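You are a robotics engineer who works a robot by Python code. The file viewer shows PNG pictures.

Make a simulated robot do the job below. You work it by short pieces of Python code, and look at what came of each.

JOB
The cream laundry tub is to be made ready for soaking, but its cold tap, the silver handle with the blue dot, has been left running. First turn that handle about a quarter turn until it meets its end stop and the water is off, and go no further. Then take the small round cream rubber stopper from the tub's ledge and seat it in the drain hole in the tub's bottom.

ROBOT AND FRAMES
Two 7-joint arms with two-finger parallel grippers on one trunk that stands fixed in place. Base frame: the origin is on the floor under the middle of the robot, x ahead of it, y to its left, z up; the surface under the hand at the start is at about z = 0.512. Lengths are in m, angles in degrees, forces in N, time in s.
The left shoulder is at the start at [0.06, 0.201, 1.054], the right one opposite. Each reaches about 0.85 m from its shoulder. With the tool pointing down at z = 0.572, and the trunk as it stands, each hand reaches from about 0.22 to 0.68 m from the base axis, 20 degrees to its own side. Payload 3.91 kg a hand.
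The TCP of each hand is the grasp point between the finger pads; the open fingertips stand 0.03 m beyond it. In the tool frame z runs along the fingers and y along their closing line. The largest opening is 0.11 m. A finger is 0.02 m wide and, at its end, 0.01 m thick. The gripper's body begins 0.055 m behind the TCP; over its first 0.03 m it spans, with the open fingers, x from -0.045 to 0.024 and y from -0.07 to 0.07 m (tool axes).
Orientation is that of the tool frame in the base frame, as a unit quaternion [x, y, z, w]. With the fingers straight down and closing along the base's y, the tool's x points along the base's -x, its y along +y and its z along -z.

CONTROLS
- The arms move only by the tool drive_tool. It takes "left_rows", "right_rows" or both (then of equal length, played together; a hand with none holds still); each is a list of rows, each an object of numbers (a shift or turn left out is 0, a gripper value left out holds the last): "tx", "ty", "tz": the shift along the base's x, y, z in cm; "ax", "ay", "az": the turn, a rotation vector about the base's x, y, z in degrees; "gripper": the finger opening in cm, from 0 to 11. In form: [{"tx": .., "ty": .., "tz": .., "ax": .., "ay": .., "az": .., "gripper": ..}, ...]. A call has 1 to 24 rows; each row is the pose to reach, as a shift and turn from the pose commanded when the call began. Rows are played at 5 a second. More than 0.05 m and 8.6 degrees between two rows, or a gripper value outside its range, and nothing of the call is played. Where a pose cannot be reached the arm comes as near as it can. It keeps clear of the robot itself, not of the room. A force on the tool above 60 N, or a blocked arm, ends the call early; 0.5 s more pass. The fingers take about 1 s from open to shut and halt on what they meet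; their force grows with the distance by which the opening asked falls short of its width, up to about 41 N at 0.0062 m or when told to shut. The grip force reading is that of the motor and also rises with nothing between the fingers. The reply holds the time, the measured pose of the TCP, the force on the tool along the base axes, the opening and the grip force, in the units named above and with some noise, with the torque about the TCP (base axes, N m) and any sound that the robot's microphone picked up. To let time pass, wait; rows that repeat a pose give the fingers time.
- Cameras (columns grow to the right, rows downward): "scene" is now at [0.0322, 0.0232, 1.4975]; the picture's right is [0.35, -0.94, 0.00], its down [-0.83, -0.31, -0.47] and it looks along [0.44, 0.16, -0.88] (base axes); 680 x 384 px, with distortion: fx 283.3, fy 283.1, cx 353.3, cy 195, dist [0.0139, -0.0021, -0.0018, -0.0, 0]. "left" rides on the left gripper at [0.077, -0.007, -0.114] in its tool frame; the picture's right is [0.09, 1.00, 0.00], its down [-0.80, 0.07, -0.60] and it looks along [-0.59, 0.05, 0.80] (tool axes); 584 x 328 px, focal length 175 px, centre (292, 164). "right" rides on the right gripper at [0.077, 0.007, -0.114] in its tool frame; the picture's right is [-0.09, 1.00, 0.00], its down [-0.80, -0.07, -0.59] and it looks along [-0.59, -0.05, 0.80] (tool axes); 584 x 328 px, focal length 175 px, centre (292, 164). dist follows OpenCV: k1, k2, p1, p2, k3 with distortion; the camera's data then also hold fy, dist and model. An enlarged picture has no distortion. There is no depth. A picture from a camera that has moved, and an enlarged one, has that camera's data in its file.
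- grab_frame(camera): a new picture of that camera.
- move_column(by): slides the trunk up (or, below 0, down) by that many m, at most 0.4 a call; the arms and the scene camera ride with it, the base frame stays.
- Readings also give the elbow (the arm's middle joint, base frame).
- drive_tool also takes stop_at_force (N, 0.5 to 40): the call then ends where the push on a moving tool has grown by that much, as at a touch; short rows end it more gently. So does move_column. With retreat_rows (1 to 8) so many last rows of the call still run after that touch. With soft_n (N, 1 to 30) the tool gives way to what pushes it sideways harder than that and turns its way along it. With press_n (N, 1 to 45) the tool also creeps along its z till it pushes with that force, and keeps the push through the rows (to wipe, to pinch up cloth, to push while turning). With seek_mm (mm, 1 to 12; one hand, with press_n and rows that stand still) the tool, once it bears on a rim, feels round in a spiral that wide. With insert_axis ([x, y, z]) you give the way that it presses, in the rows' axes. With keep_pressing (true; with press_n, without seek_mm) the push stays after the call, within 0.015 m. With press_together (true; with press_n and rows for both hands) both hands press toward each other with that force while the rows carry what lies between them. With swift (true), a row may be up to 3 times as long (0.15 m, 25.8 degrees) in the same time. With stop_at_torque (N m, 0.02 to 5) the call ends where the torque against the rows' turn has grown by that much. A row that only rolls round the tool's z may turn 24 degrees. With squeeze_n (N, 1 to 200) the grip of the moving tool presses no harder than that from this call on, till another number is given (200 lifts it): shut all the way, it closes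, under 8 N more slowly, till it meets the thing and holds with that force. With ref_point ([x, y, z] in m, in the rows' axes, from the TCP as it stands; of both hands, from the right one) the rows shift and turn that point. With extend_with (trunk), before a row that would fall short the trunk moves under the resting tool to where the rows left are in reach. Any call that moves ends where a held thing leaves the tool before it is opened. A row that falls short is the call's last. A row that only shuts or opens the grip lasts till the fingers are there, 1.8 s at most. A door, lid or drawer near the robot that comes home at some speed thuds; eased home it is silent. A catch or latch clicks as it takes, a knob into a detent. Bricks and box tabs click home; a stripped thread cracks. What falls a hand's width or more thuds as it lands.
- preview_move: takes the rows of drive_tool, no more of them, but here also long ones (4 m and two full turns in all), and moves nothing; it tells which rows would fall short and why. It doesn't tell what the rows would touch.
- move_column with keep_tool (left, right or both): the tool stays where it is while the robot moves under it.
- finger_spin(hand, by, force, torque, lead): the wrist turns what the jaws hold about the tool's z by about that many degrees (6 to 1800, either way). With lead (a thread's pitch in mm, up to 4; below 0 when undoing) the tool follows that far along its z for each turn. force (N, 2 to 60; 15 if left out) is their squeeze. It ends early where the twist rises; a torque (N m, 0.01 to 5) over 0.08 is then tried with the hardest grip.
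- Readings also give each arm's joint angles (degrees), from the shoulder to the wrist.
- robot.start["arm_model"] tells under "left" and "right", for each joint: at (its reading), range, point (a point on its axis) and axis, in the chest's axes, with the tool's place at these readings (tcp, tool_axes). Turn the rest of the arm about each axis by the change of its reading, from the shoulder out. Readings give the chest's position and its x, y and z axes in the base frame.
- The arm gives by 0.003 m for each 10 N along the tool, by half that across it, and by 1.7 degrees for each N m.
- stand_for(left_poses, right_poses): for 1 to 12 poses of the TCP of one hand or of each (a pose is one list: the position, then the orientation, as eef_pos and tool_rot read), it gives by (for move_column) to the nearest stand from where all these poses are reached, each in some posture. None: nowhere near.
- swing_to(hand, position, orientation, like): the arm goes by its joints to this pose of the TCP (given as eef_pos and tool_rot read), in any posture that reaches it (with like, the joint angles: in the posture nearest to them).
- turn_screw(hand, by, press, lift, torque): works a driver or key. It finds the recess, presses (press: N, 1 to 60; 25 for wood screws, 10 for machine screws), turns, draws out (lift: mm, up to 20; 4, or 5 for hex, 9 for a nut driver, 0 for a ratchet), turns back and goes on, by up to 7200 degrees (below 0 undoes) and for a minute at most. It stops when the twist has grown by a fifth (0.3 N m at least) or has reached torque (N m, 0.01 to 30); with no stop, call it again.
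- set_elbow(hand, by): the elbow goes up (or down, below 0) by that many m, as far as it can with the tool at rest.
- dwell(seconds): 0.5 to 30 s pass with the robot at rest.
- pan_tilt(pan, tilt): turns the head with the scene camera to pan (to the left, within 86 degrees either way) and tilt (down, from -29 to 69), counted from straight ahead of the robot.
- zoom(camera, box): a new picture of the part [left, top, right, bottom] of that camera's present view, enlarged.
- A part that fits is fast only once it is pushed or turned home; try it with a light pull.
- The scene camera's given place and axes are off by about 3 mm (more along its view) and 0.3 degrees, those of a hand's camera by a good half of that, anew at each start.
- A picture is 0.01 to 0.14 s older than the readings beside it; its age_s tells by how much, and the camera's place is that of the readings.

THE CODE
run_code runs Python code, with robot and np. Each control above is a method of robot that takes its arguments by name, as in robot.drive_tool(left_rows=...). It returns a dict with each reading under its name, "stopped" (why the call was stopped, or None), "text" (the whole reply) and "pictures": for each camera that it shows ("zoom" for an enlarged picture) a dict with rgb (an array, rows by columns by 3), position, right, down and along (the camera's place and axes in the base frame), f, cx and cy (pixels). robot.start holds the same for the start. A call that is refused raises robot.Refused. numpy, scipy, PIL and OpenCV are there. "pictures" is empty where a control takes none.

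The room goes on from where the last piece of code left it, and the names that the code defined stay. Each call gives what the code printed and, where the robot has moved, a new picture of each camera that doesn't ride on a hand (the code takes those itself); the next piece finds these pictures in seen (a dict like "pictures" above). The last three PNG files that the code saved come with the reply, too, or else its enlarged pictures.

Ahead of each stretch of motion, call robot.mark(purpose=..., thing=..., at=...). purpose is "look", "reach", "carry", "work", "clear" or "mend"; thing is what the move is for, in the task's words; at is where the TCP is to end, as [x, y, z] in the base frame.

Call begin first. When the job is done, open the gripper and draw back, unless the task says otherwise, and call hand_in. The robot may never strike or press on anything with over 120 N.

Request:
begin()

```text
The code runs in /workdir/runs/start0.
time: 0.0
left_eef_pos: [0.3605, 0.2621, 1.2016]
left_tool_rot: [0.001, 1.0, 0.0, 0.0]
left_contact_force: [0.0, -0.1, -0.2]
left_moment: [0.02, -0.02, 0.01]
left_grip_width: 0.1099
left_grip_force: 0.0
left_joint angles: [-10.8, -1.0, 1.3, 88.3, -19.7, 96.7, 10.5]
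left_elbow: [0.0509, 0.3193, 1.3721]
right_eef_pos: [0.3754, -0.0455, 1.1756]
right_tool_rot: [-0.001, 1.0, 0.0, -0.001]
right_contact_force: [-0.3, -0.2, 0.0]
right_moment: [0.02, 0.02, -0.02]
right_grip_width: 0.11
right_grip_force: 0.1
right_joint angles: [-36.0, 17.5, 4.6, 85.0, -16.5, 90.9, 42.3]
right_elbow: [0.1417, -0.2562, 1.3766]
trunk travel left (down, up): [-0.498, 0.092]
chest position: [0.0013, 0.0009, 1.0548]
chest axes: [[1.0, 0.0, -0.0012], [0.0, 1.0, -0.0005], [0.0012, 0.0005, 1.0]]
head pan, tilt: [20.5, 61.9]
at 0 s; pictures: scene
```

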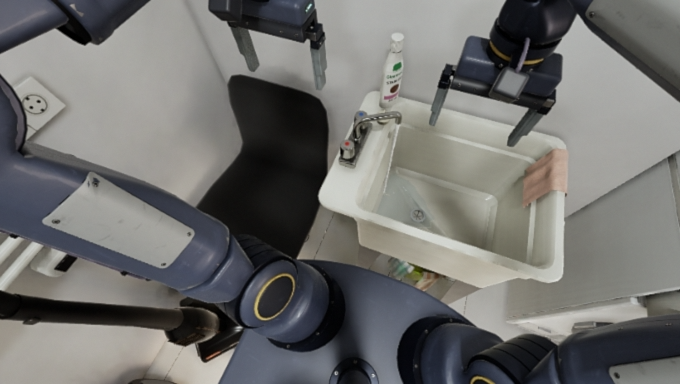

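```python
from PIL import Image
import json
print(robot.start.keys())
p=robot.start['pictures']['scene']
print({k:v for k,v in p.items() if k!='rgb'})
z1=robot.zoom(camera='scene',box=[310,70,450,200])
z2=robot.zoom(camera='scene',box=[310,80,590,300])
for z in (z1,z2):
    p=z['pictures']['zoom']; print({k:v for k,v in p.items() if k!='rgb'}, p['rgb'].shape)
print(robot.start['arm_model'])
```

```text
dict_keys(['stopped', 'text', 'time', 'left_eef_pos', 'left_tool_rot', 'left_contact_force', 'left_moment', 'left_grip_width', 'left_grip_force', 'left_joint angles', 'left_elbow', 'right_eef_pos', 'right_tool_rot', 'right_contact_force', 'right_moment', 'right_grip_width', 'right_grip_force', 'right_joint angles', 'right_elbow', 'trunk travel left (down, up)', 'chest position', 'chest axes', 'head pan, tilt', 'pictures', 'arm_model'])
{'position': array([0.0322, 0.0232, 1.4975]), 'right': array([ 0.3496, -0.9369,  0.    ]), 'down': array([-0.8274, -0.3087, -0.4691]), 'along': array([ 0.4395,  0.164 , -0.8831]), 'f': 283.3, 'cx': 353.3, 'cy': 195.0, 'fy': 283.1, 'dist': array([ 0.0139, -0.0021, -0.0018, -0.    ,  0.    ]), 'model': 'radial', 'age_s': 0.027}
{'position': array([0.0322, 0.0232, 1.4975]), 'right': array([ 0.3496, -0.9369,  0.    ]), 'down': array([-0.8274, -0.3087, -0.4691]), 'along': array([ 0.4395,  0.164 , -0.8831]), 'f': 842.1, 'cx': 260.7, 'cy': 369.8, 'age_s': 0.044} (385, 680, 3)
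{'position': array([0.0322, 0.0232, 1.4975]), 'right': array([ 0.3496, -0.9369,  0.    ]), 'down': array([-0.8274, -0.3087, -0.4691]), 'along': array([ 0.4395,  0.164 , -0.8831]), 'f': 496.5, 'cx': 172.1, 'cy': 200.6, 'age_s': 0.024} (385, 680, 3)
{'left': {'at': [-10.78, -0.99, 1.34, 88.27, -19.71, 96.67, 10.49], 'range': [[-129.0, 129.0], [-84.0, 118.0], [-147.0, 147.0], [2.0, 152.0], [-164.0, 164.0], [-115.0, 115.0], [-172.0, 172.0]], 'point': [[0.0589, 0.1458, -0.1508], [0.0587, 0.2009, 0.0004], [0.0569, 0.2359, 0.0955], [0.0526, 0.3177, 0.3175], [0.1501, 0.2996, 0.3293], [0.3573, 0.2612, 0.3542], [0.3574, 0.2613, 0.2842]], 'axis': [[-0.0011, 0.3425, 0.9395], [0.1875, 0.9229, -0.3362], [0.018, -0.3454, -0.9383], [0.2105, 0.9187, -0.3342], [-0.9765, 0.1809, -0.1175], [0.1821, 0.9833, 0.0008], [-0.0015, -0.0005, 1.0]], 'slides': [False, False, False, False, False, False, False], 'tcp': [0.3576, 0.2613, 0.1492], 'tool_axes': [[-1.0, 0.0001, -0.0015], [0.0001, 1.0, 0.0005], [0.0015, 0.0005, -1.0]]}, 'right': {'at': [-36.0, 17.46, 4.61, 85.04, -16.46, 90.89, 42.28], 'range': [[-129.0, 129.0], [-84.0, 118.0], [-147.0, 147.0], [2.0, 152.0], [-164.0, 164.0], [-115.0, 115.0], [-172.0, 172.0]], 'point': [[0.0589, -0.1466, -0.151], [0.0587, -0.2019, 0.0002], [0.0832, -0.2183, 0.0972], [0.1404, -0.2566, 0.3236], [0.2143, -0.1895, 0.3253], [0.3713, -0.0469, 0.329], [0.3714, -0.0468, 0.259]], 'axis': [[0.0011, 0.3433, -0.9392], [-0.5882, 0.7598, 0.277], [0.2416, -0.1619, 0.9568], [-0.6484, 0.7067, 0.2832], [0.7402, 0.6722, 0.0172], [-0.6723, 0.7403, -0.0001], [0.0012, 0.001, -1.0]], 'slides': [False, False, False, False, False, False, False], 'tcp': [0.3716, -0.0467, 0.124], 'tool_axes': [[-1.0, 0.0006, -0.0012], [0.0006, 1.0, 0.001], [0.0012, 0.001, -1.0]]}}
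at 4 s; pictures: 002_zoom.png, 003_zoom.png
```

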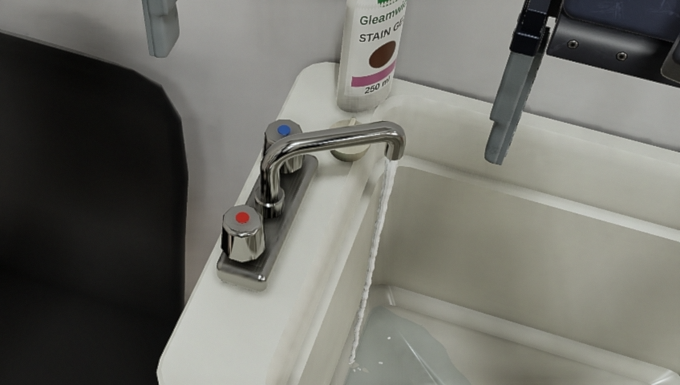

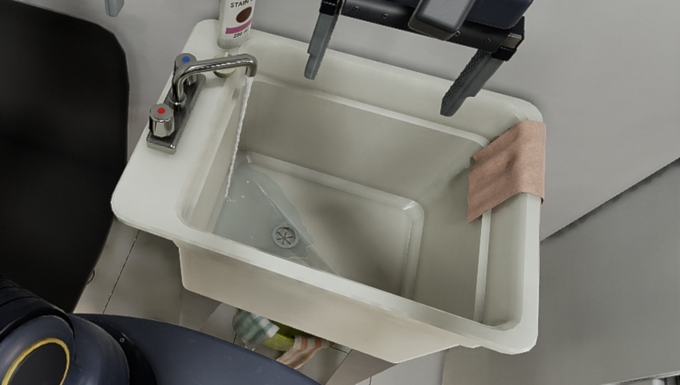

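```python
P={}
def grab(cam,name=None):
    r=robot.grab_frame(camera=cam); p=r['pictures'][cam]
    if name: P[name]=p; Image.fromarray(p['rgb']).save(name+'.png')
    return p
def zoom(cam,box,name):
    r=robot.zoom(camera=cam,box=box); p=r['pictures']['zoom']; P[name]=p; Image.fromarray(p['rgb']).save(name+'.png'); return p
for c in ('left','right'):
    p=grab(c,c+'0'); print({k:v for k,v in p.items() if k!='rgb'})
zoom('scene',[335,95,415,170],'s_tap');
```

```text
{'position': array([0.2849, 0.2555, 1.3171]), 'right': array([-0.0875,  0.9961, -0.0022]), 'down': array([0.8028, 0.0719, 0.5919]), 'along': array([ 0.5897,  0.05  , -0.806 ]), 'f': 175.0, 'cx': 292.0, 'cy': 164.0, 'age_s': 0.043}
{'position': array([ 0.2988, -0.0395,  1.2911]), 'right': array([8.810e-02, 9.961e-01, 8.000e-04]), 'down': array([ 0.8029, -0.0715,  0.5918]), 'along': array([ 0.5895, -0.0515, -0.8062]), 'f': 175.0, 'cx': 292.0, 'cy': 164.0, 'age_s': 0.022}
at 8 s; pictures: left0.png, right0.png, s_tap.png
```

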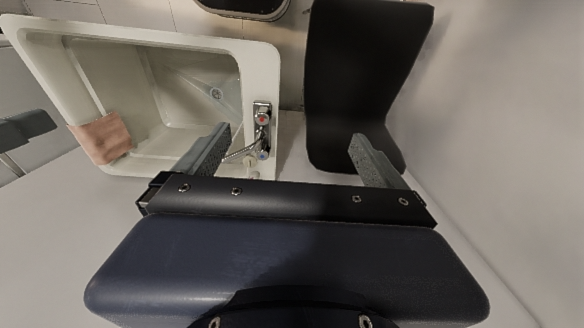

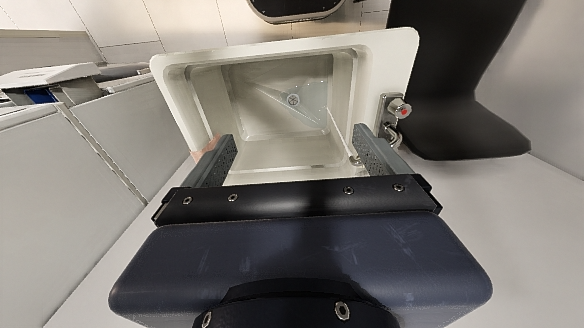

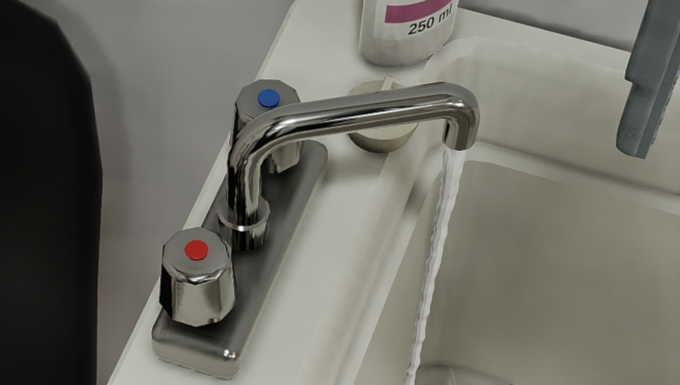

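```python
zoom('left',[215,90,305,190],'l_tap');
zoom('right',[340,80,430,175],'r_tap');
zoom('right',[260,75,330,125],'r_drain');
```

```text
at 12 s; pictures: l_tap.png, r_tap.png, r_drain.png
```

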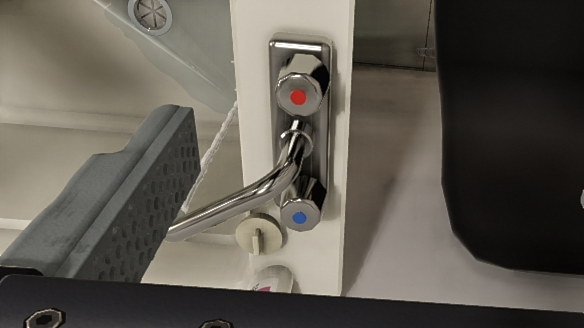

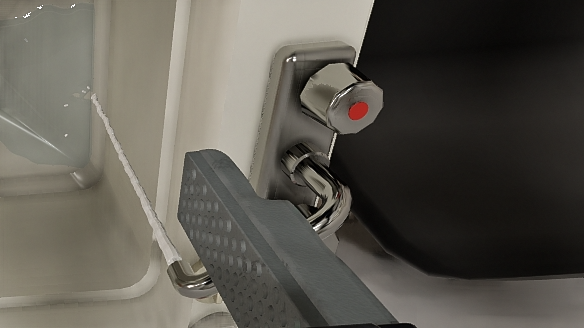

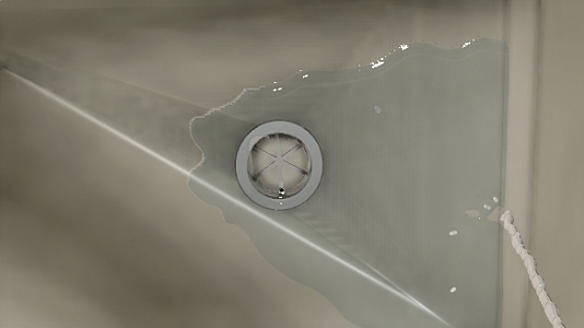

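```python
zoom('left',[185,72,250,115],'l_drain');
zoom('scene',[390,195,450,235],'s_drain');
zoom('scene',[340,20,440,130],'s_bottle');
```

```text
at 13 s; pictures: l_drain.png, s_drain.png, s_bottle.png
```

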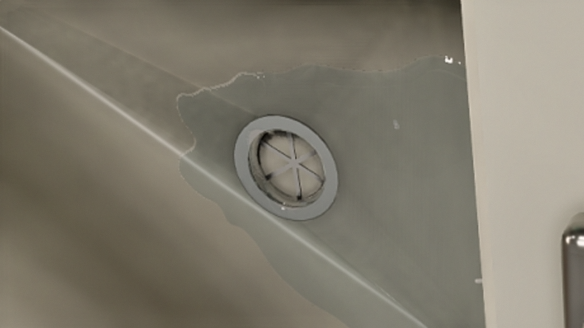

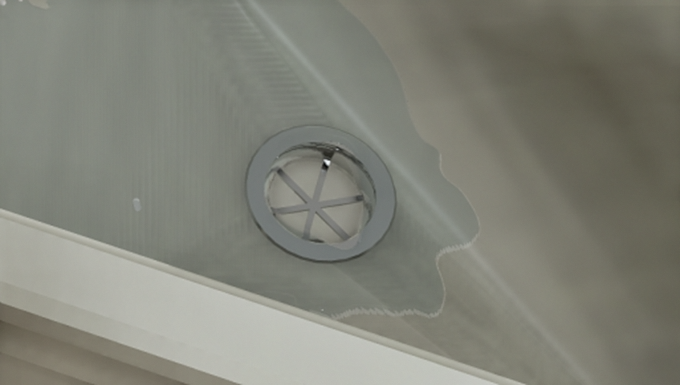

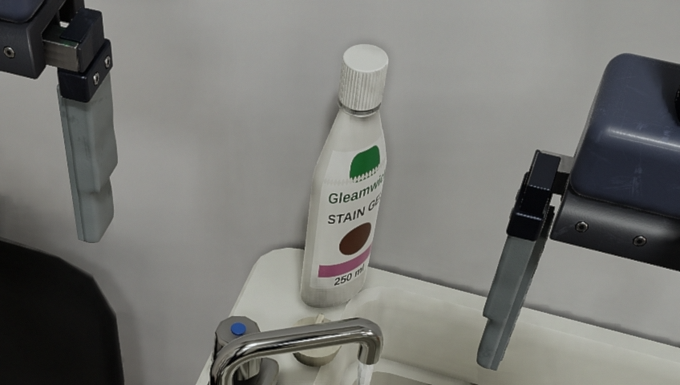

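```python
import cv2
from scipy.spatial.transform import Rotation as R
np.set_printoptions(precision=4,suppress=True)
def ray(p,u,v):
    if isinstance(p,str): p=P[p]
    if 'dist' in p:
        K=np.array([[p['f'],0,p['cx']],[0,p.get('fy',p['f']),p['cy']],[0,0,1]])
        x,y=cv2.undistortPoints(np.array([[[u,v]]],float),K,np.array(p['dist']))[0,0]
    else: x=(u-p['cx'])/p['f']; y=(v-p['cy'])/p['f']
    d=p['along']+x*p['right']+y*p['down']
    return np.array(p['position']),d/np.linalg.norm(d)
def tri(*obs):
    A=np.zeros((3,3));b=np.zeros(3);rs=[ray(*o) for o in obs]
    for o,d in rs:
        M=np.eye(3)-np.outer(d,d);A+=M;b+=M@o
    x=np.linalg.solve(A,b)
    return x,[round(float(np.linalg.norm(np.cross(x-o,d))),4) for o,d in rs]
def onz(p,u,v,z):
    o,d=ray(p,u,v); return o+d*(z-o[2])/d[2]
def proj(p,X):
    if isinstance(p,str): p=P[p]
    d=np.array(X)-p['position']; z=d@p['along']
    return np.array([p['cx']+p['f']*(d@p['right'])/z,p['cy']+p['f']*(d@p['down'])/z]).T
print('red',tri(('s_tap',196.5,250),('l_tap',298,97),('r_tap',358,110)))
print('blue',tri(('s_tap',268,97.5),('l_tap',299.5,217.5)))
print('drain',tri(('s_drain',321,193.5),('l_drain',286.5,167.5),('r_drain',279.5,165)))
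zoom('left',[235,135,280,180],'l_stop');
zoom('scene',[350,100,406,135],'s_stop');
```

```text
red (array([0.4557, 0.1966, 0.913 ]), [0.0026, 0.0013, 0.0018])
blue (array([0.5559, 0.197 , 0.923 ]), [0.0011, 0.0011])
drain (array([ 0.5191, -0.0532,  0.5275]), [0.0007, 0.0021, 0.0018])
at 17 s; pictures: l_stop.png, s_stop.png
```

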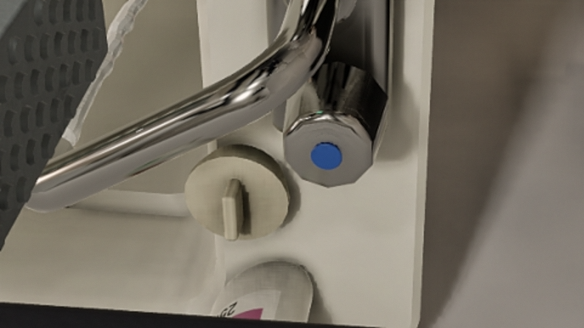

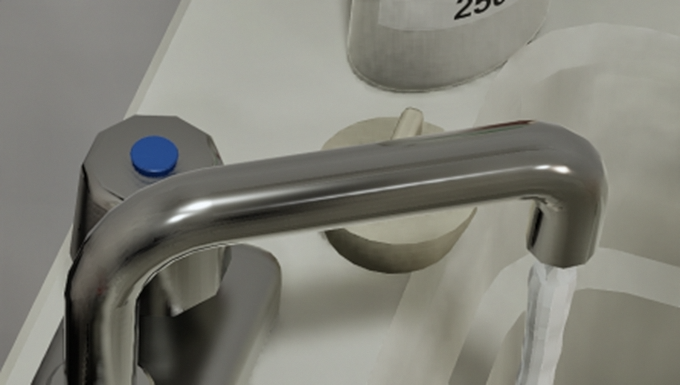

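```python
print('blue',tri(('s_stop',154.5,155),('l_stop',326,155.5)))
print('tab far top',tri(('s_stop',414,110),('l_stop',230.5,239)))
print('disc centre',tri(('s_stop',398,180),('l_stop',236,196)))
for z in (0.86,0.87,0.88,0.89):
    print(z,'l',onz('l_stop',184,196,z),onz('l_stop',289,196,z),onz('l_stop',236,155,z),onz('l_stop',236,238,z))
    print(z,'s',onz('s_stop',318,180,z),onz('s_stop',478,185,z),onz('s_stop',395,117,z),onz('s_stop',402,243,z))
print('spout tip',tri(('s_tap',459,143),('r_tap',178,265)))
print('spout base',tri(('s_tap',243,215),('r_tap',300,162),('l_tap',296,140)))
print('plate corner',tri(('s_tap',231,354),('r_tap',291,58)))
print('ledge corner near left',tri(('left0',277,45),('right0',416,30),(robot.start['pictures']['scene'],320,200)))
print('near right',tri(('left0',0,22),('right0',151,57),(robot.start['pictures']['scene'],561,280)))
```

```text
blue (array([0.5562, 0.1967, 0.9226]), [0.0011, 0.0011])
tab far top (array([0.63  , 0.1495, 0.8839]), [0.0014, 0.0014])
disc centre (array([0.6188, 0.1493, 0.8687]), [0.0019, 0.0019])
0.86 l [0.6251 0.1252 0.86  ] [0.6209 0.1714 0.86  ] [0.6011 0.1493 0.86  ] [0.6466 0.1468 0.86  ]
0.86 s [0.6218 0.1709 0.86  ] [0.6352 0.1298 0.86  ] [0.6509 0.1583 0.86  ] [0.6084 0.1428 0.86  ]
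0.87 l [0.6176 0.1281 0.87  ] [0.6136 0.1732 0.87  ] [0.5942 0.1516 0.87  ] [0.6386 0.1492 0.87  ]
0.87 s [0.6126 0.1686 0.87  ] [0.6257 0.1281 0.87  ] [0.6412 0.1562 0.87  ] [0.5994 0.141  0.87  ]
0.88 l [0.6102 0.1309 0.88  ] [0.6062 0.1751 0.88  ] [0.5873 0.1539 0.88  ] [0.6307 0.1516 0.88  ]
0.88 s [0.6033 0.1662 0.88  ] [0.6163 0.1265 0.88  ] [0.6315 0.1541 0.88  ] [0.5903 0.1391 0.88  ]
0.89 l [0.6027 0.1338 0.89  ] [0.5989 0.1769 0.89  ] [0.5804 0.1563 0.89  ] [0.6228 0.154  0.89  ]
0.89 s [0.5941 0.1639 0.89  ] [0.6068 0.1248 0.89  ] [0.6218 0.152  0.89  ] [0.5813 0.1372 0.89  ]
spout tip (array([0.5638, 0.0933, 0.9188]), [0.002, 0.002])
spout base (array([0.5084, 0.1895, 0.8787]), [0.0057, 0.0045, 0.0015])
plate corner (array([0.4365, 0.1716, 0.8613]), [0.0018, 0.0018])
ledge corner near left (array([0.3109, 0.22  , 0.8381]), [0.006, 0.004, 0.005])
near right (array([ 0.3131, -0.3566,  0.8469]), [0.0027, 0.0083, 0.0073])
at 17 s; pictures: none, as the robot has not moved
```

```python
zoom('scene',[190,0,360,100],'s_lg');
zoom('scene',[380,0,640,160],'s_rg');
zoom('left',[0,90,130,200],'l_rg');
```

```text
at 21 s; pictures: s_lg.png, s_rg.png, l_rg.png
```

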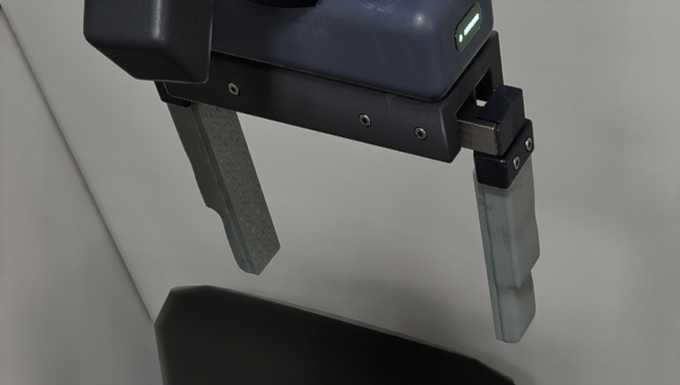

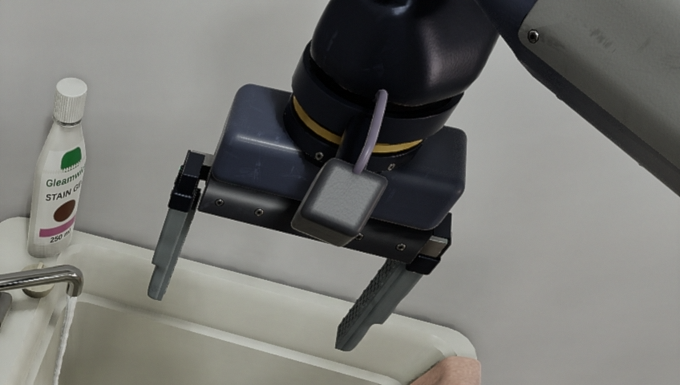

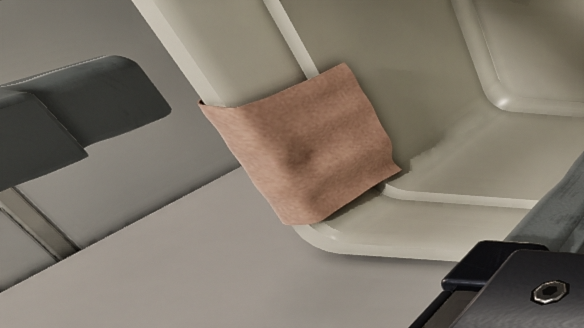

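```python
def onplane(p,u,v,n,X0):
    o,d=ray(p,u,v); n=np.array(n,float); return o+d*((np.array(X0)-o)@n)/(d@n)
tr=np.array(robot.start['right_eef_pos']); tl=np.array(robot.start['left_eef_pos'])
print('left hand, its right finger')
for uv in [(473,170),(477,184),(505,189),(515,287),(509,288),(503,341),(513,343),(498,336),(474,153),(502,160),(497,125),(457,120),(449,163)]:
    print(uv,onplane('s_lg',*uv,[1,0,0],tl-[.01,0,0])-tl)
print('left finger')
for uv in [(167,103),(195,104),(204,203),(219,215),(241,270),(257,275)]:
    print(uv,onplane('s_lg',*uv,[1,0,0],tl-[.01,0,0])-tl)
print('right hand right finger')
for uv in [(425,275),(407,268),(383,323),(368,327),(350,351),(336,348)]:
    print(uv,onplane('s_rg',*uv,[1,0,0],tr-[.01,0,0])-tr)
# spout
B=np.array([0.506,0.197,0]); T=np.array([0.5638,0.0933,0]); dr=(T-B)/np.linalg.norm(T-B); n=np.cross(dr,[0,0,1])
for uv in [(243,200),(244,165),(260,135),(285,123),(350,111),(430,101),(455,104),(463,120),(459,140)]:
    print('s',uv,onplane('s_tap',*uv,n,B))
for uv in [(310,10),(295,55),(260,93),(200,122),(100,167),(40,190)]:
    print('l',uv,onplane('l_stop',*uv,n,B))
print('tube dia',(129-94)/P['s_tap']['f']*((np.array([.535,.145,.95])-P['s_tap']['position'])@P['s_tap']['along']))
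print('handle dia',90/P['l_stop']['f']*((np.array([.556,.197,.915])-P['l_stop']['position'])@P['l_stop']['along']))
print('bottle base')
for uv in [(348,55),(360,80),(410,92),(470,82),(520,55),(545,30)]:
    print(onz('s_stop',*uv,0.853))
for uv in [(226,280),(250,266),(280,260),(305,268),(313,290)]:
    print(onz('l_stop',*uv,0.853))
```

```text
left hand, its right finger
(473, 170) [-0.01   -0.0568  0.05  ]
(477, 184) [-0.01   -0.0576  0.0448]
(505, 189) [-0.01   -0.0685  0.0456]
(515, 287) [-0.01   -0.0678  0.0042]
(509, 288) [-0.01   -0.0651  0.0029]
(503, 341) [-0.01   -0.0592 -0.0247]
(513, 343) [-0.01   -0.0638 -0.0243]
(498, 336) [-0.01   -0.0572 -0.0227]
(474, 153) [-0.01   -0.0582  0.0566]
(502, 160) [-0.01   -0.0687  0.0565]
(497, 125) [-0.01   -0.0684  0.0688]
(457, 120) [-0.01   -0.0534  0.0673]
(449, 163) [-0.01   -0.0476  0.0504]
left finger
(167, 103) [-0.01    0.0689  0.0468]
(195, 104) [-0.01    0.0559  0.0492]
(204, 203) [-0.01    0.0697  0.0056]
(219, 215) [-0.01    0.0643  0.0015]
(241, 270) [-0.01    0.0636 -0.0246]
(257, 275) [-0.01    0.0559 -0.025 ]
right hand right finger
(425, 275) [-0.01   -0.0702  0.0456]
(407, 268) [-0.01   -0.0601  0.0471]
(383, 323) [-0.01   -0.0692  0.0058]
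(368, 327) [-0.01   -0.0636 -0.0002]
(350, 351) [-0.01   -0.0642 -0.0231]
(336, 348) [-0.01   -0.056  -0.0238]
s (243, 200) [0.5085 0.1926 0.8973]
s (244, 165) [0.5086 0.1924 0.9243]
s (260, 135) [0.5124 0.1855 0.9449]
s (285, 123) [0.5184 0.1747 0.9514]
s (350, 111) [0.5342 0.1464 0.9545]
s (430, 101) [0.5538 0.1112 0.955 ]
s (455, 104) [0.5603 0.0996 0.9509]
s (463, 120) [0.5631 0.0945 0.9387]
s (459, 140) [0.5631 0.0945 0.9241]
l (310, 10) [0.5112 0.1876 0.8923]
l (295, 55) [0.5113 0.1874 0.9259]
l (260, 93) [0.5163 0.1784 0.9446]
l (200, 122) [0.5276 0.1582 0.9481]
l (100, 167) [0.5471 0.1232 0.9514]
l (40, 190) [0.5598 0.1006 0.9503]
tube dia 0.017374165239139372
handle dia 0.03393147919115917
bottle base
[0.6754 0.1792 0.853 ]
[0.6675 0.1732 0.853 ]
[0.6681 0.1587 0.853 ]
[0.6776 0.1442 0.853 ]
[0.6923 0.1341 0.853 ]
[0.7039 0.1302 0.853 ]
[0.6776 0.1391 0.853 ]
[0.6681 0.1508 0.853 ]
[0.6633 0.1648 0.853 ]
[0.667  0.1763 0.853 ]
[0.6801 0.1798 0.853 ]
at 21 s; pictures: none, as the robot has not moved
```

```python
# bottle extents
C=np.array([0.685,0.156,0]); vd=C-P['s_bottle']['position']; vd[2]=0; vd/=np.linalg.norm(vd)
for uv in [(365,57),(342,60),(388,62),(313,180),(386,170),(301,290),(364,285)]:
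    print(uv,onplane('s_bottle',*uv,vd,C))
# red handle extents
Cr=np.array([0.4557,0.1966,0]); vd=Cr-P['s_tap']['position']; vd[2]=0; vd/=np.linalg.norm(vd)
for uv in [(162,258),(231,258),(160,297),(236,297),(196,256)]:
    print(uv,onplane('s_tap',*uv,vd,Cr))
R0=R.from_quat([0,1,0,0])
def box(x0,x1,y0,y1,z0,z1,s=0.003):
    g=[np.linspace(a,b,max(2,int(abs(b-a)/s)+1)) for a,b in((x0,x1),(y0,y1),(z0,z1))]
    X=np.stack(np.meshgrid(*g,indexing='ij'),-1); m=np.zeros(X.shape[:3],bool)
    m[[0,-1]]=1;m[:,[0,-1]]=1;m[:,:,[0,-1]]=1
    return X[m]
def fingers(op):
    h=op/2; L=[]
    for s in(1,-1):
        L+= [box(-.01,.01,s*h,s*(h+.01),0,.03,.002),box(-.01,.01,s*h,s*(h+.015),-.075,0,.002)]
    return np.vstack(L)
BODY=np.vstack([box(-.045,.024,-.06,.06,-.125,-.055,.005),box(.055,.1,-.03,.015,-.15,-.1,.005)])
def spout_pts(B,T):
    B=np.array(B);T=np.array(T);L=np.linalg.norm(T-B);d=(T-B)/L
    prof=np.array([(0,.86),(0,.925),(.004,.938),(.013,.948),(.026,.953),(L-.018,.955),(L-.006,.951),(L,.94),(L,.92)])
    t=np.linspace(0,len(prof)-1,300); s=np.interp(t,range(len(prof)),prof[:,0]); z=np.interp(t,range(len(prof)),prof[:,1])
    return np.c_[B[0]+s*d[0],B[1]+s*d[1],z]
from scipy.spatial import cKDTree
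SP=cKDTree(spout_pts([.506,.197],[.5638,.0933]))
def d_spout(W): return SP.query(W)[0].min()-.0087
def d_bottle(W):
    r=np.interp(W[:,2],[.85,.97,1.02,1.05,1.06],[.026,.03,.014,.014,-.05]); return (np.hypot(W[:,0]-.685,W[:,1]-.156)-r).min()
H=np.array([.5562,.1967,.908])
def hpose(phi,tilt,H=H,cz=.018):
    Rr=R.from_euler('z',phi-90,degrees=True)*R.from_euler('y',tilt,degrees=True)*R0
    return H-Rr.apply([0,0,cz]),Rr
for tilt in (0,10,15,20):
    print('tilt',tilt)
    for phi in (180,170,160,150,90,80,70,60,50):
        t,Rr=hpose(phi,tilt)
        print('  ',phi,[round(1000*d_spout(Rr.apply(fingers(o))+t),1) for o in(.05,.045,.036)],round(1000*d_spout(Rr.apply(BODY)+t),1),round(1000*d_bottle(Rr.apply(BODY)+t),1))
```

```text
(365, 57) [0.6854 0.1541 1.0712]
(342, 60) [0.6823 0.1691 1.0675]
(388, 62) [0.6886 0.1384 1.0693]
(313, 180) [0.6801 0.18   0.9691]
(386, 170) [0.6909 0.1269 0.9848]
(301, 290) [0.6801 0.1803 0.856 ]
(364, 285) [0.6907 0.128  0.8697]
(162, 258) [0.4486 0.214  0.9109]
(231, 258) [0.4617 0.182  0.9095]
(160, 297) [0.4477 0.2162 0.8784]
(236, 297) [0.4627 0.1795 0.8767]
(196, 256) [0.455  0.1982 0.9118]
tilt 0
   180 [np.float64(-4.8), np.float64(-2.6), np.float64(1.3)] 19.3 44.3
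   170 [np.float64(-2.3), np.float64(-0.4), np.float64(3.1)] 19.8 47.4
   160 [np.float64(1.3), np.float64(2.9), np.float64(5.9)] 21.1 48.5
   150 [np.float64(6.6), np.float64(7.4), np.float64(9.5)] 22.7 45.4
   90 [np.float64(6.8), np.float64(8.0), np.float64(10.2)] 18.2 57.3
   80 [np.float64(2.0), np.float64(3.6), np.float64(6.5)] 18.2 62.5
   70 [np.float64(-1.7), np.float64(0.2), np.float64(3.5)] 18.2 63.5
   60 [np.float64(-4.3), np.float64(-2.2), np.float64(1.6)] 18.1 60.4
   50 [np.float64(-5.8), np.float64(-3.5), np.float64(0.6)] 17.8 53.4
tilt 10
   180 [np.float64(-1.9), np.float64(0.4), np.float64(4.5)] 24.5 49.5
   170 [np.float64(0.4), np.float64(2.7), np.float64(6.6)] 27.0 48.7
   160 [np.float64(3.9), np.float64(5.4), np.float64(8.6)] 29.7 48.4
   150 [np.float64(6.8), np.float64(8.3), np.float64(11.6)] 32.5 44.1
   90 [np.float64(13.5), np.float64(14.7), np.float64(16.8)] 21.5 42.5
   80 [np.float64(8.0), np.float64(9.6), np.float64(12.4)] 19.8 47.6
   70 [np.float64(3.3), np.float64(5.2), np.float64(8.5)] 17.8 48.6
   60 [np.float64(-0.4), np.float64(1.8), np.float64(5.5)] 14.9 45.6
   50 [np.float64(-3.1), np.float64(-0.7), np.float64(3.4)] 10.2 38.5
tilt 15
   180 [np.float64(-0.8), np.float64(1.5), np.float64(5.7)] 27.6 52.6
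   170 [np.float64(1.1), np.float64(3.4), np.float64(7.6)] 30.5 49.8
   160 [np.float64(4.3), np.float64(6.7), np.float64(9.7)] 33.7 48.5
   150 [np.float64(6.2), np.float64(7.7), np.float64(11.1)] 37.0 43.5
   90 [np.float64(16.6), np.float64(17.7), np.float64(19.8)] 23.6 34.3
   80 [np.float64(10.9), np.float64(12.4), np.float64(15.1)] 20.9 39.5
   70 [np.float64(5.8), np.float64(7.7), np.float64(11.0)] 17.7 40.5
   60 [np.float64(1.6), np.float64(3.6), np.float64(7.5)] 13.4 37.4
   50 [np.float64(-1.7), np.float64(0.6), np.float64(4.8)] 6.8 30.4
tilt 20
   180 [np.float64(0.1), np.float64(2.5), np.float64(6.7)] 30.5 55.9
   170 [np.float64(2.0), np.float64(4.1), np.float64(8.2)] 33.7 51.3
   160 [np.float64(4.0), np.float64(6.5), np.float64(10.9)] 37.5 48.8
   150 [np.float64(5.5), np.float64(7.2), np.float64(10.6)] 41.4 43.0
   90 [np.float64(19.4), np.float64(20.6), np.float64(22.7)] 25.9 23.6
   80 [np.float64(13.6), np.float64(15.1), np.float64(17.8)] 22.2 28.8
   70 [np.float64(8.2), np.float64(10.1), np.float64(13.4)] 17.8 29.8
   60 [np.float64(3.5), np.float64(5.6), np.float64(9.4)] 12.1 26.7
   50 [np.float64(-0.3), np.float64(2.0), np.float64(6.1)] 4.1 19.7
at 21 s; pictures: none, as the robot has not moved
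```

```python
last=robot.start
def cur(hand='left'): return np.array(last[hand+'_eef_pos']),R.from_quat(last[hand+'_tool_rot'])
def row(p,Rr,p0,R0_,g=None):
    d=(np.array(p)-p0)*100; a=(Rr*R0_.inv()).as_rotvec(degrees=True)
    r=dict(tx=float(d[0]),ty=float(d[1]),tz=float(d[2]),ax=float(a[0]),ay=float(a[1]),az=float(a[2]))
    if g is not None: r['gripper']=float(g)
    return r
def ease(n):
    t=np.arange(1,n+1)/n; return t*t*(3-2*t)
def line(p1,R1,n,g0=None,g1=None,hand='left',frm=None):
    p0,Ra=frm if frm else cur(hand); rv=(R1*Ra.inv()).as_rotvec()
    return [row(p0+(np.array(p1)-p0)*s,R.from_rotvec(rv*s)*Ra,p0,Ra,None if g1 is None else g0+(g1-g0)*s) for s in ease(n)]
TILT=12;PHI=155
H=np.array([.5562,.1967,.905])
tg,Rg=hpose(PHI,TILT,H); pre=tg-Rg.apply([0,0,.09]); print(tg,pre)
p0,Ra=cur()
rows=line(pre,Rg,13,11,4.8)
pv=robot.preview_move(left_rows=rows+[row(tg,Rg,p0,Ra)]+[row(*hpose(ph,TILT,H),p0,Ra) for ph in (130,105,80,55)])
print(pv)
```

```text
[0.5578 0.2001 0.9226] [0.5657 0.2171 1.0106]
{'stopped': None, 'text': 'every row is in reach', 'every row is in reach': '', 'pictures': {}}
at 25 s; pictures: scene
```

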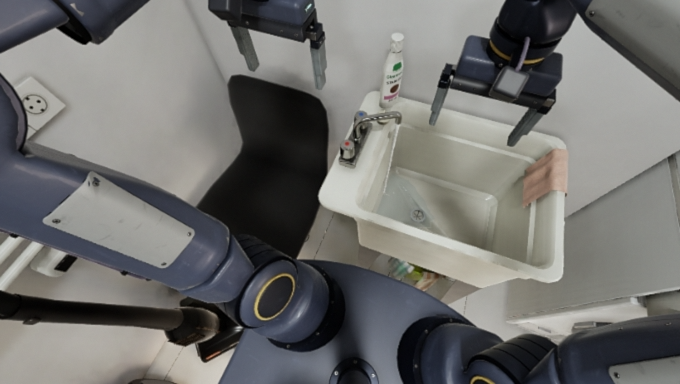

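```python
robot.mark(purpose='reach',thing='cold tap handle with the blue dot',at=[float(v) for v in tg])
last=robot.drive_tool(left_rows=rows); print(last['text'])
CMD=(pre,Rg)
grab('left','l1')
uv=proj('l1',[.556,.197,.92]); print(uv)
zoom('left',[int(uv[0]-55),int(uv[1]-40),int(uv[0]+55),int(uv[1]+22)],'l1_h')
zoom('scene',[320,60,420,165],'s1');
```

```text
time: 28.3
left_eef_pos: [0.5643, 0.2164, 1.0118]
left_tool_rot: [-0.535, 0.839, -0.055, -0.088]
left_contact_force: [0.2, 0.5, 0.2]
left_moment: [0.03, 0.02, 0.0]
left_grip_width: 0.0491
left_grip_force: 0.1
left_joint angles: [-5.0, 41.0, -8.4, 65.6, -3.9, 78.5, 65.3]
left_elbow: [0.2813, 0.2708, 1.2997]
right_eef_pos: [0.3753, -0.0456, 1.1754]
right_tool_rot: [-0.001, 1.0, 0.0, -0.001]
right_contact_force: [1.2, 0.4, 0.3]
right_moment: [0.01, -0.02, 0.01]
right_grip_width: 0.11
right_grip_force: 0.1
right_joint angles: [-36.1, 17.3, 4.6, 85.2, -16.4, 90.9, 42.4]
right_elbow: [0.1414, -0.2549, 1.3789]
left joints allow a turn about the tool's z of: [260.0, -130.0]
trunk travel left (down, up): [-0.498, 0.092]
chest position: [0.0012, 0.0005, 1.0548]
chest axes: [[1.0, 0.0, -0.002], [0.0, 1.0, -0.0003], [0.002, 0.0003, 1.0]]
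head pan, tilt: [20.5, 61.9]
[291.6181 110.8576]
at 29 s; pictures: scene, l1.png, l1_h.png, s1.png
```

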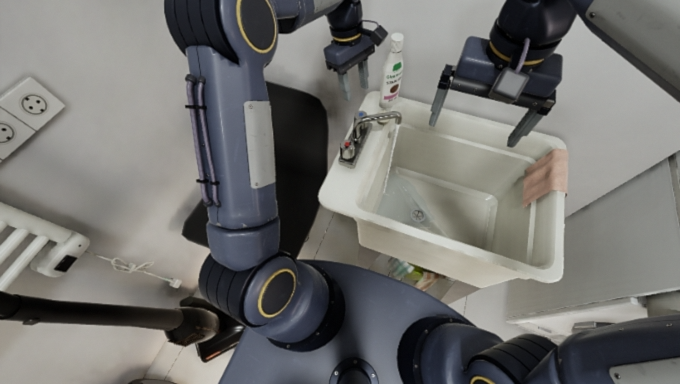

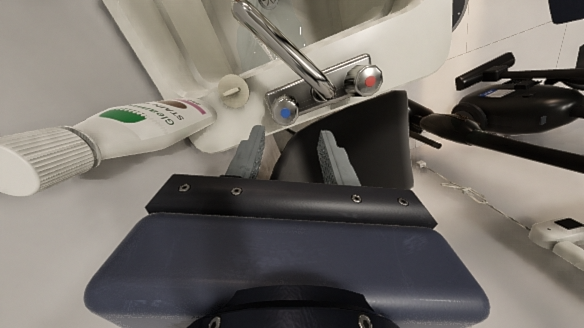

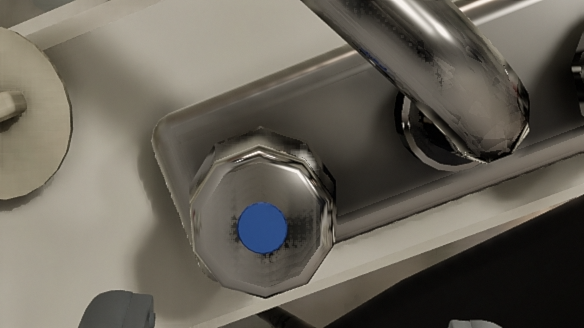

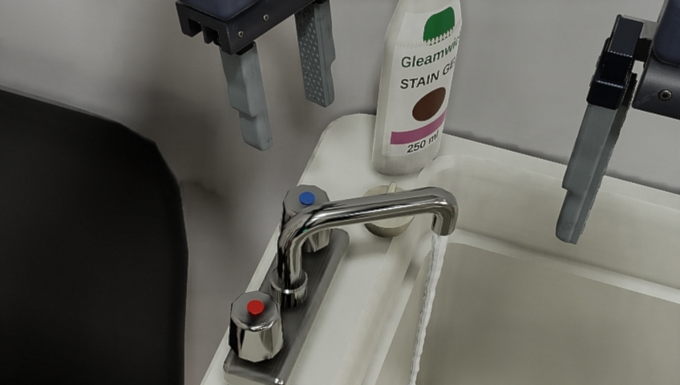

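```python
def blob(name,col):
    im=P[name]['rgb'].astype(int)
    m=(im[...,2]-im[...,0]>45) if col=='b' else (im[...,0]-im[...,1]>80)&(im[...,0]-im[...,2]>80)
    n,lab,st,c=cv2.connectedComponentsWithStats(m.astype(np.uint8)); i=1+np.argmax(st[1:,4]); return (name,*c[i])
zoom('left',[200,65,270,115],'l1_s')
zoom('left',[300,50,400,110],'l1_r')
ob=[blob(n,'b') for n in('l1_h','l_stop','s_stop','s1')]; print(ob)
print(tri(*ob[:2]),tri(*ob[:3]),tri(ob[0],ob[3]))
orr=[blob(n,'r') for n in('l1_r','l_tap','s_tap','r_tap')]; print(orr)
print(tri(*orr[:2]),tri(*orr[:3]),tri(*orr),tri(orr[0],orr[3]))
for z in(.91,.915,.92): print(onz(*ob[0],z),onz(*orr[0],z))
print({k:v for k,v in P['l1_h'].items() if k!='rgb'})
```

```text
[('l1_h', np.float64(261.9786041772797), np.float64(227.55680081507896)), ('l_stop', np.float64(325.8206785137318), np.float64(155.8546042003231)), ('s_stop', np.float64(153.9145129224652), np.float64(155.4214711729622)), ('s1', np.float64(306.68), np.float64(197.62666666666667))]
(array([0.5641, 0.1966, 0.9107]), [0.0015, 0.0015]) (array([0.5632, 0.1973, 0.9148]), [0.0013, 0.0026, 0.0018]) (array([0.5642, 0.1981, 0.9157]), [0.0008, 0.0008])
[('l1_r', np.float64(403.3588283157038), np.float64(169.61554109031732)), ('l_tap', np.float64(297.44692737430165), np.float64(96.91061452513966)), ('s_tap', np.float64(196.1510574018127), np.float64(249.25981873111783)), ('r_tap', np.float64(357.9632653061224), np.float64(110.60816326530612))]
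(array([0.4562, 0.1969, 0.9099]), [0.0016, 0.0016]) (array([0.4566, 0.1976, 0.913 ]), [0.0013, 0.0027, 0.0019]) (array([0.4568, 0.1972, 0.9117]), [0.0011, 0.0024, 0.0027, 0.0016]) (array([0.4571, 0.1977, 0.9094]), [0.0008, 0.0008])
[0.5648 0.1981 0.91  ] [0.4568 0.1984 0.91  ]
[0.5644 0.1974 0.915 ] [0.4588 0.1977 0.915 ]
[0.5641 0.1968 0.92  ] [0.4609 0.197  0.92  ]
{'position': array([0.5495, 0.1681, 1.1385]), 'right': array([-0.9396,  0.3416,  0.0191]), 'down': array([0.3182, 0.8522, 0.4154]), 'along': array([ 0.1257,  0.3965, -0.9095]), 'f': 926.0, 'cx': 297.3, 'cy': 497.3, 'age_s': 0.049}
at 33 s; pictures: l1_s.png, l1_r.png
```

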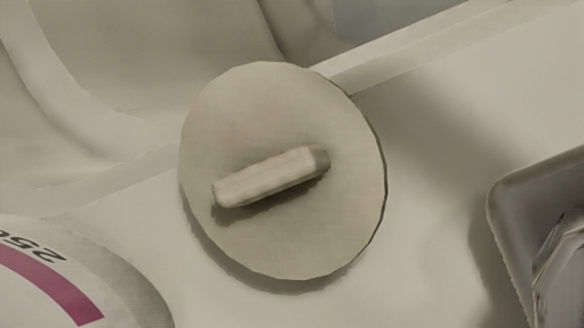

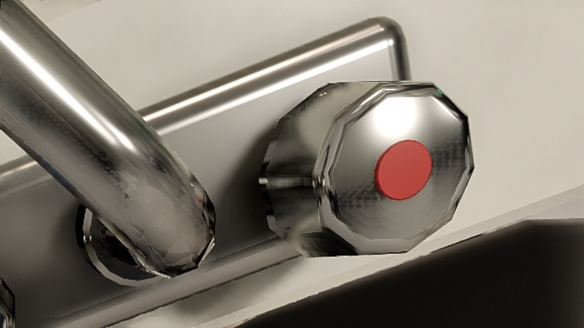

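```python
V=np.array([onz('l1_h',*uv,.905) for uv in [(265,297),(224,283),(196,247),(190,200),(214,165),(257,155),(303,165),(330,200),(333,245),(309,281)]])
c=V.mean(0); print(c); a=np.degrees(np.arctan2(V[:,1]-c[1],V[:,0]-c[0])); print(a, a%36, np.linalg.norm(V-c,axis=1))
print('disc',tri(('l1_s',282,170),('l_stop',236,196)),tri(('l1_s',282,170),('l_stop',236,196),('s_stop',398,180)))
print('tab far top',tri(('l1_s',216,198),('l_stop',230.5,239)),tri(('l1_s',216,198),('s_stop',414,110),('l_stop',230.5,239)))
print('spout', [onz('l1',*uv,.948) for uv in[(325,92),(290,57),(260,28),(243,12)]])
SP=cKDTree(spout_pts([.511,.1977],[.568,.0945])-[0,0,.004])
H=np.array([.5647,.1975,.897])
for phi in (170,165,160,155,150,80,70,60,50):
    t,Rr=hpose(phi,12,H)
    print('  ',phi,[float(round(1000*d_spout(Rr.apply(fingers(o))+t),1)) for o in(.049,.045,.036)],round(1000*d_spout(Rr.apply(BODY)+t),1),round(1000*d_bottle(Rr.apply(BODY)+t),1))
print('cap',tri(('l1',10,172),('s_bottle',365,57)))
```

```text
[0.5648 0.1982 0.905 ]
[  71.4026   35.1971   -2.2934  -38.7198  -70.8975 -106.4746 -145.6881
  179.4101  144.4358  110.1417] [35.4026 35.1971 33.7066 33.2802  1.1025  1.5254 34.3119 35.4101  0.4358
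  2.1417] [0.0176 0.0171 0.0172 0.0183 0.0178 0.0161 0.017  0.0175 0.018  0.0179]
disc (array([0.63  , 0.1474, 0.8513]), [0.0014, 0.0014]) (array([0.6261, 0.1492, 0.861 ]), [0.0016, 0.0033, 0.0019])
tab far top (array([0.6406, 0.1483, 0.8694]), [0.0019, 0.0019]) (array([0.6373, 0.1498, 0.8768]), [0.0017, 0.0014, 0.003])
spout [array([0.5172, 0.1876, 0.948 ]), array([0.5399, 0.1471, 0.948 ]), array([0.5572, 0.1175, 0.948 ]), array([0.5662, 0.1025, 0.948 ])]
   170 [5.1, 7.0, 11.1] 22.6 37.8
   165 [5.9, 7.6, 11.7] 24.2 37.9
   160 [7.7, 9.1, 12.6] 26.0 37.5
   155 [8.8, 10.5, 14.1] 28.0 36.6
   150 [10.1, 11.5, 14.8] 30.0 35.1
   80 [13.9, 15.1, 17.9] 14.4 34.4
   70 [8.9, 10.4, 13.8] 12.2 36.0
   60 [4.8, 6.5, 10.3] 9.3 33.7
   50 [1.7, 3.5, 7.7] 4.7 27.6
cap (array([0.7076, 0.158 , 1.0536]), [0.0028, 0.0028])
at 33 s; pictures: none, as the robot has not moved
```

```python
r=robot.grab_frame(camera='left'); print(r['text'])
if 'left_eef_pos' in r: last=r
PHI=162
H=np.array([.5647,.1977,.896])
tg,Rg=hpose(PHI,TILT,H)
robot.mark(purpose='reach',thing='cold tap handle with the blue dot',at=[float(v) for v in tg])
last=robot.drive_tool(left_rows=line(tg,Rg,8)); print(last['text']); print(tg,Rg.as_quat())
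grab('left','l2')
zoom('left',[232,105,352,180],'l2_h')
zoom('scene',[320,80,420,185],'s2');
print(onz(*blob('l2_h','b'),.911),tri(blob('l2_h','b'),ob[0]))
```

```text
taken
time: 38.5
left_eef_pos: [0.5662, 0.2023, 0.9115]
left_tool_rot: [-0.583, 0.805, -0.063, -0.088]
left_contact_force: [-0.2, -0.3, -0.6]
left_moment: [0.0, -0.02, -0.03]
left_grip_width: 0.0491
left_grip_force: 0.0
left_joint angles: [-3.4, 47.6, -9.6, 73.2, -1.6, 62.9, 70.0]
left_elbow: [0.3106, 0.2621, 1.2731]
right_eef_pos: [0.3753, -0.0457, 1.1754]
right_tool_rot: [-0.001, 1.0, 0.0, -0.001]
right_contact_force: [0.0, 0.5, -0.1]
right_moment: [0.01, -0.02, -0.02]
right_grip_width: 0.11
right_grip_force: 0.0
right_joint angles: [-36.1, 17.3, 4.6, 85.2, -16.5, 90.9, 42.4]
right_elbow: [0.1414, -0.2549, 1.3789]
left joints allow a turn about the tool's z of: [270.0, -130.0]
trunk travel left (down, up): [-0.498, 0.092]
chest position: [0.0013, 0.0004, 1.0548]
chest axes: [[1.0, 0.0, -0.0021], [0.0, 1.0, -0.0003], [0.0021, 0.0003, 1.0]]
head pan, tilt: [20.5, 61.9]
[0.5659 0.2013 0.9136] [-0.5846  0.8046 -0.0614 -0.0846]
[0.5636 0.1975 0.911 ] (array([0.5642, 0.1981, 0.9092]), [0.0006, 0.0006])
at 39 s; pictures: scene, l2.png, l2_h.png, s2.png
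```

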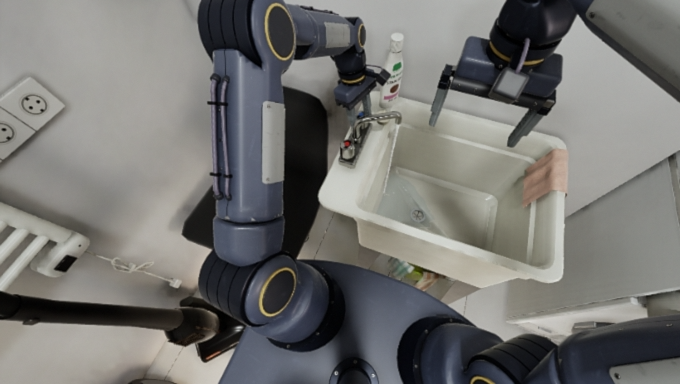

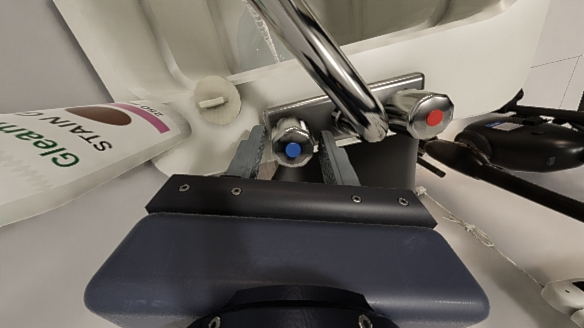

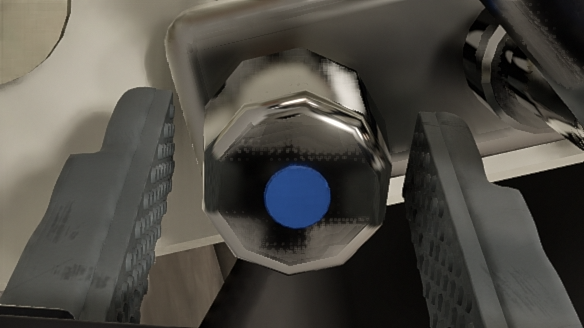

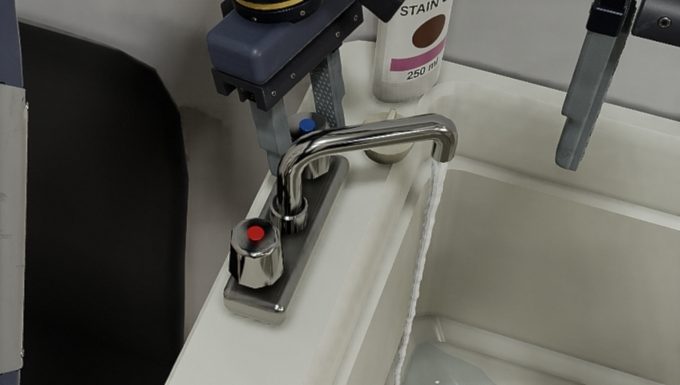

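```python
zoom('left',[165,65,270,135],'l2_s')
robot.mark(purpose='work',thing='cold tap handle with the blue dot',at=[float(v) for v in hpose(72,TILT,H)[0]])
last=robot.drive_tool(left_rows=[{'gripper':0}],squeeze_n=28); print(last['text'])
zoom('left',[232,105,352,180],'l3_h');
```

```text
time: 44.0
left_eef_pos: [0.5657, 0.2024, 0.912]
left_tool_rot: [-0.583, 0.805, -0.064, -0.087]
left_contact_force: [-4.4, -0.8, 3.3]
left_mean force: [-1.71, 0.11, 1.8]
left_moment: [-0.03, -0.08, 0.04]
left_grip_width: 0.0397
left_grip_force: 23.9
left_joint angles: [-3.4, 47.6, -9.5, 73.1, -1.5, 62.9, 69.9]
left_elbow: [0.309, 0.265, 1.2733]
right_eef_pos: [0.3751, -0.0458, 1.1754]
right_tool_rot: [-0.001, 1.0, 0.0, -0.001]
right_contact_force: [0.0, 0.5, -0.7]
right_mean force: [0.02, 0.03, -0.12]
right_moment: [-0.02, -0.02, 0.04]
right_grip_width: 0.11
right_grip_force: 0.0
right_joint angles: [-36.0, 17.4, 4.6, 85.1, -16.4, 90.9, 42.3]
right_elbow: [0.1403, -0.2549, 1.3762]
left joints allow a turn about the tool's z of: [270.0, -130.0]
trunk travel left (down, up): [-0.498, 0.092]
chest position: [0.0007, 0.0004, 1.0548]
chest axes: [[1.0, 0.0, -0.0015], [0.0, 1.0, -0.0003], [0.0015, 0.0003, 1.0]]
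head pan, tilt: [20.5, 61.9]
at 44 s; pictures: scene, l2_s.png, l3_h.png
```

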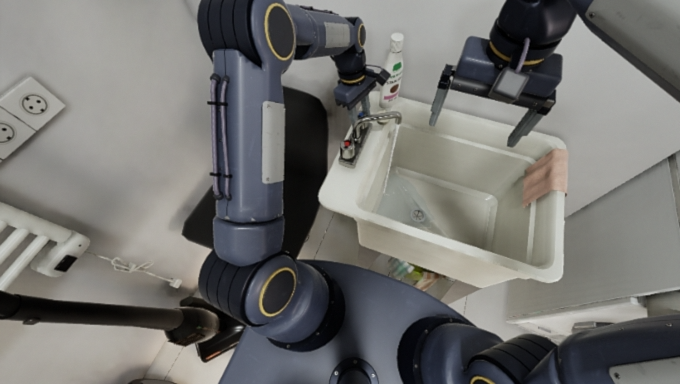

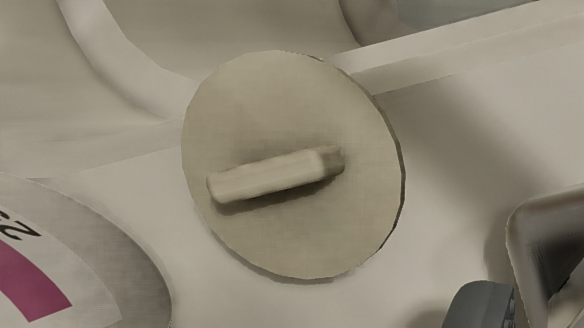

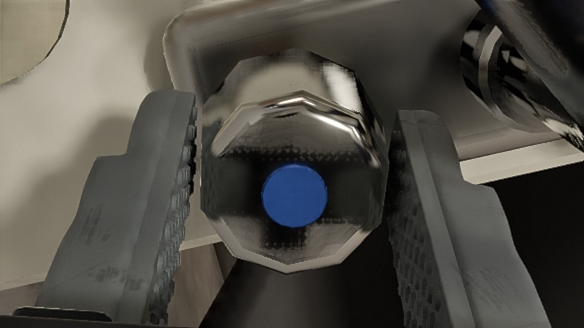

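```python
AX=np.array([.5645,.1981])
def refp():
    p,_=cur(); return [float(AX[0]-p[0]),float(AX[1]-p[1]),0.0]
def phi_now():
    y=cur()[1].apply([0,1,0]); return np.degrees(np.arctan2(y[1],y[0]))
angs=[2,5,9,14,20,26,32,38,44,50,56,61,65]
last=robot.drive_tool(left_rows=[{'az':-a} for a in angs],ref_point=refp(),stop_at_torque=0.5); print(last['text'],phi_now())
grab('left','l4')
zoom('left',[232,105,352,180],'l4_h')
zoom('scene',[320,80,450,215],'s4');
```

```text
time: 50.9
left_eef_pos: [0.5682, 0.1993, 0.9127]
left_tool_rot: [-0.062, 0.992, -0.009, -0.107]
left_contact_force: [-3.7, 1.4, 0.1]
left_moment: [-0.07, 0.08, 0.06]
left_grip_width: 0.0397
left_grip_force: 24.7
left_joint angles: [-2.1, 53.5, -0.3, 63.6, -17.7, 76.7, 17.4]
left_elbow: [0.3298, 0.2616, 1.2473]
right_eef_pos: [0.3752, -0.0455, 1.1754]
right_tool_rot: [-0.001, 1.0, 0.0, -0.001]
right_contact_force: [0.3, 0.3, 0.5]
right_moment: [-0.01, -0.02, 0.0]
right_grip_width: 0.11
right_grip_force: 0.1
right_joint angles: [-36.1, 17.4, 4.6, 85.2, -16.5, 90.9, 42.4]
right_elbow: [0.1403, -0.2549, 1.3762]
left joints allow a turn about the tool's z of: [210.0, -180.0]
trunk travel left (down, up): [-0.498, 0.092]
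chest position: [0.001, 0.0006, 1.0548]
chest axes: [[1.0, 0.0002, -0.0018], [-0.0002, 1.0, -0.0004], [0.0018, 0.0004, 1.0]]
head pan, tilt: [20.5, 61.9] 97.18107741562228
at 51 s; pictures: scene, l4.png, l4_h.png, s4.png
```

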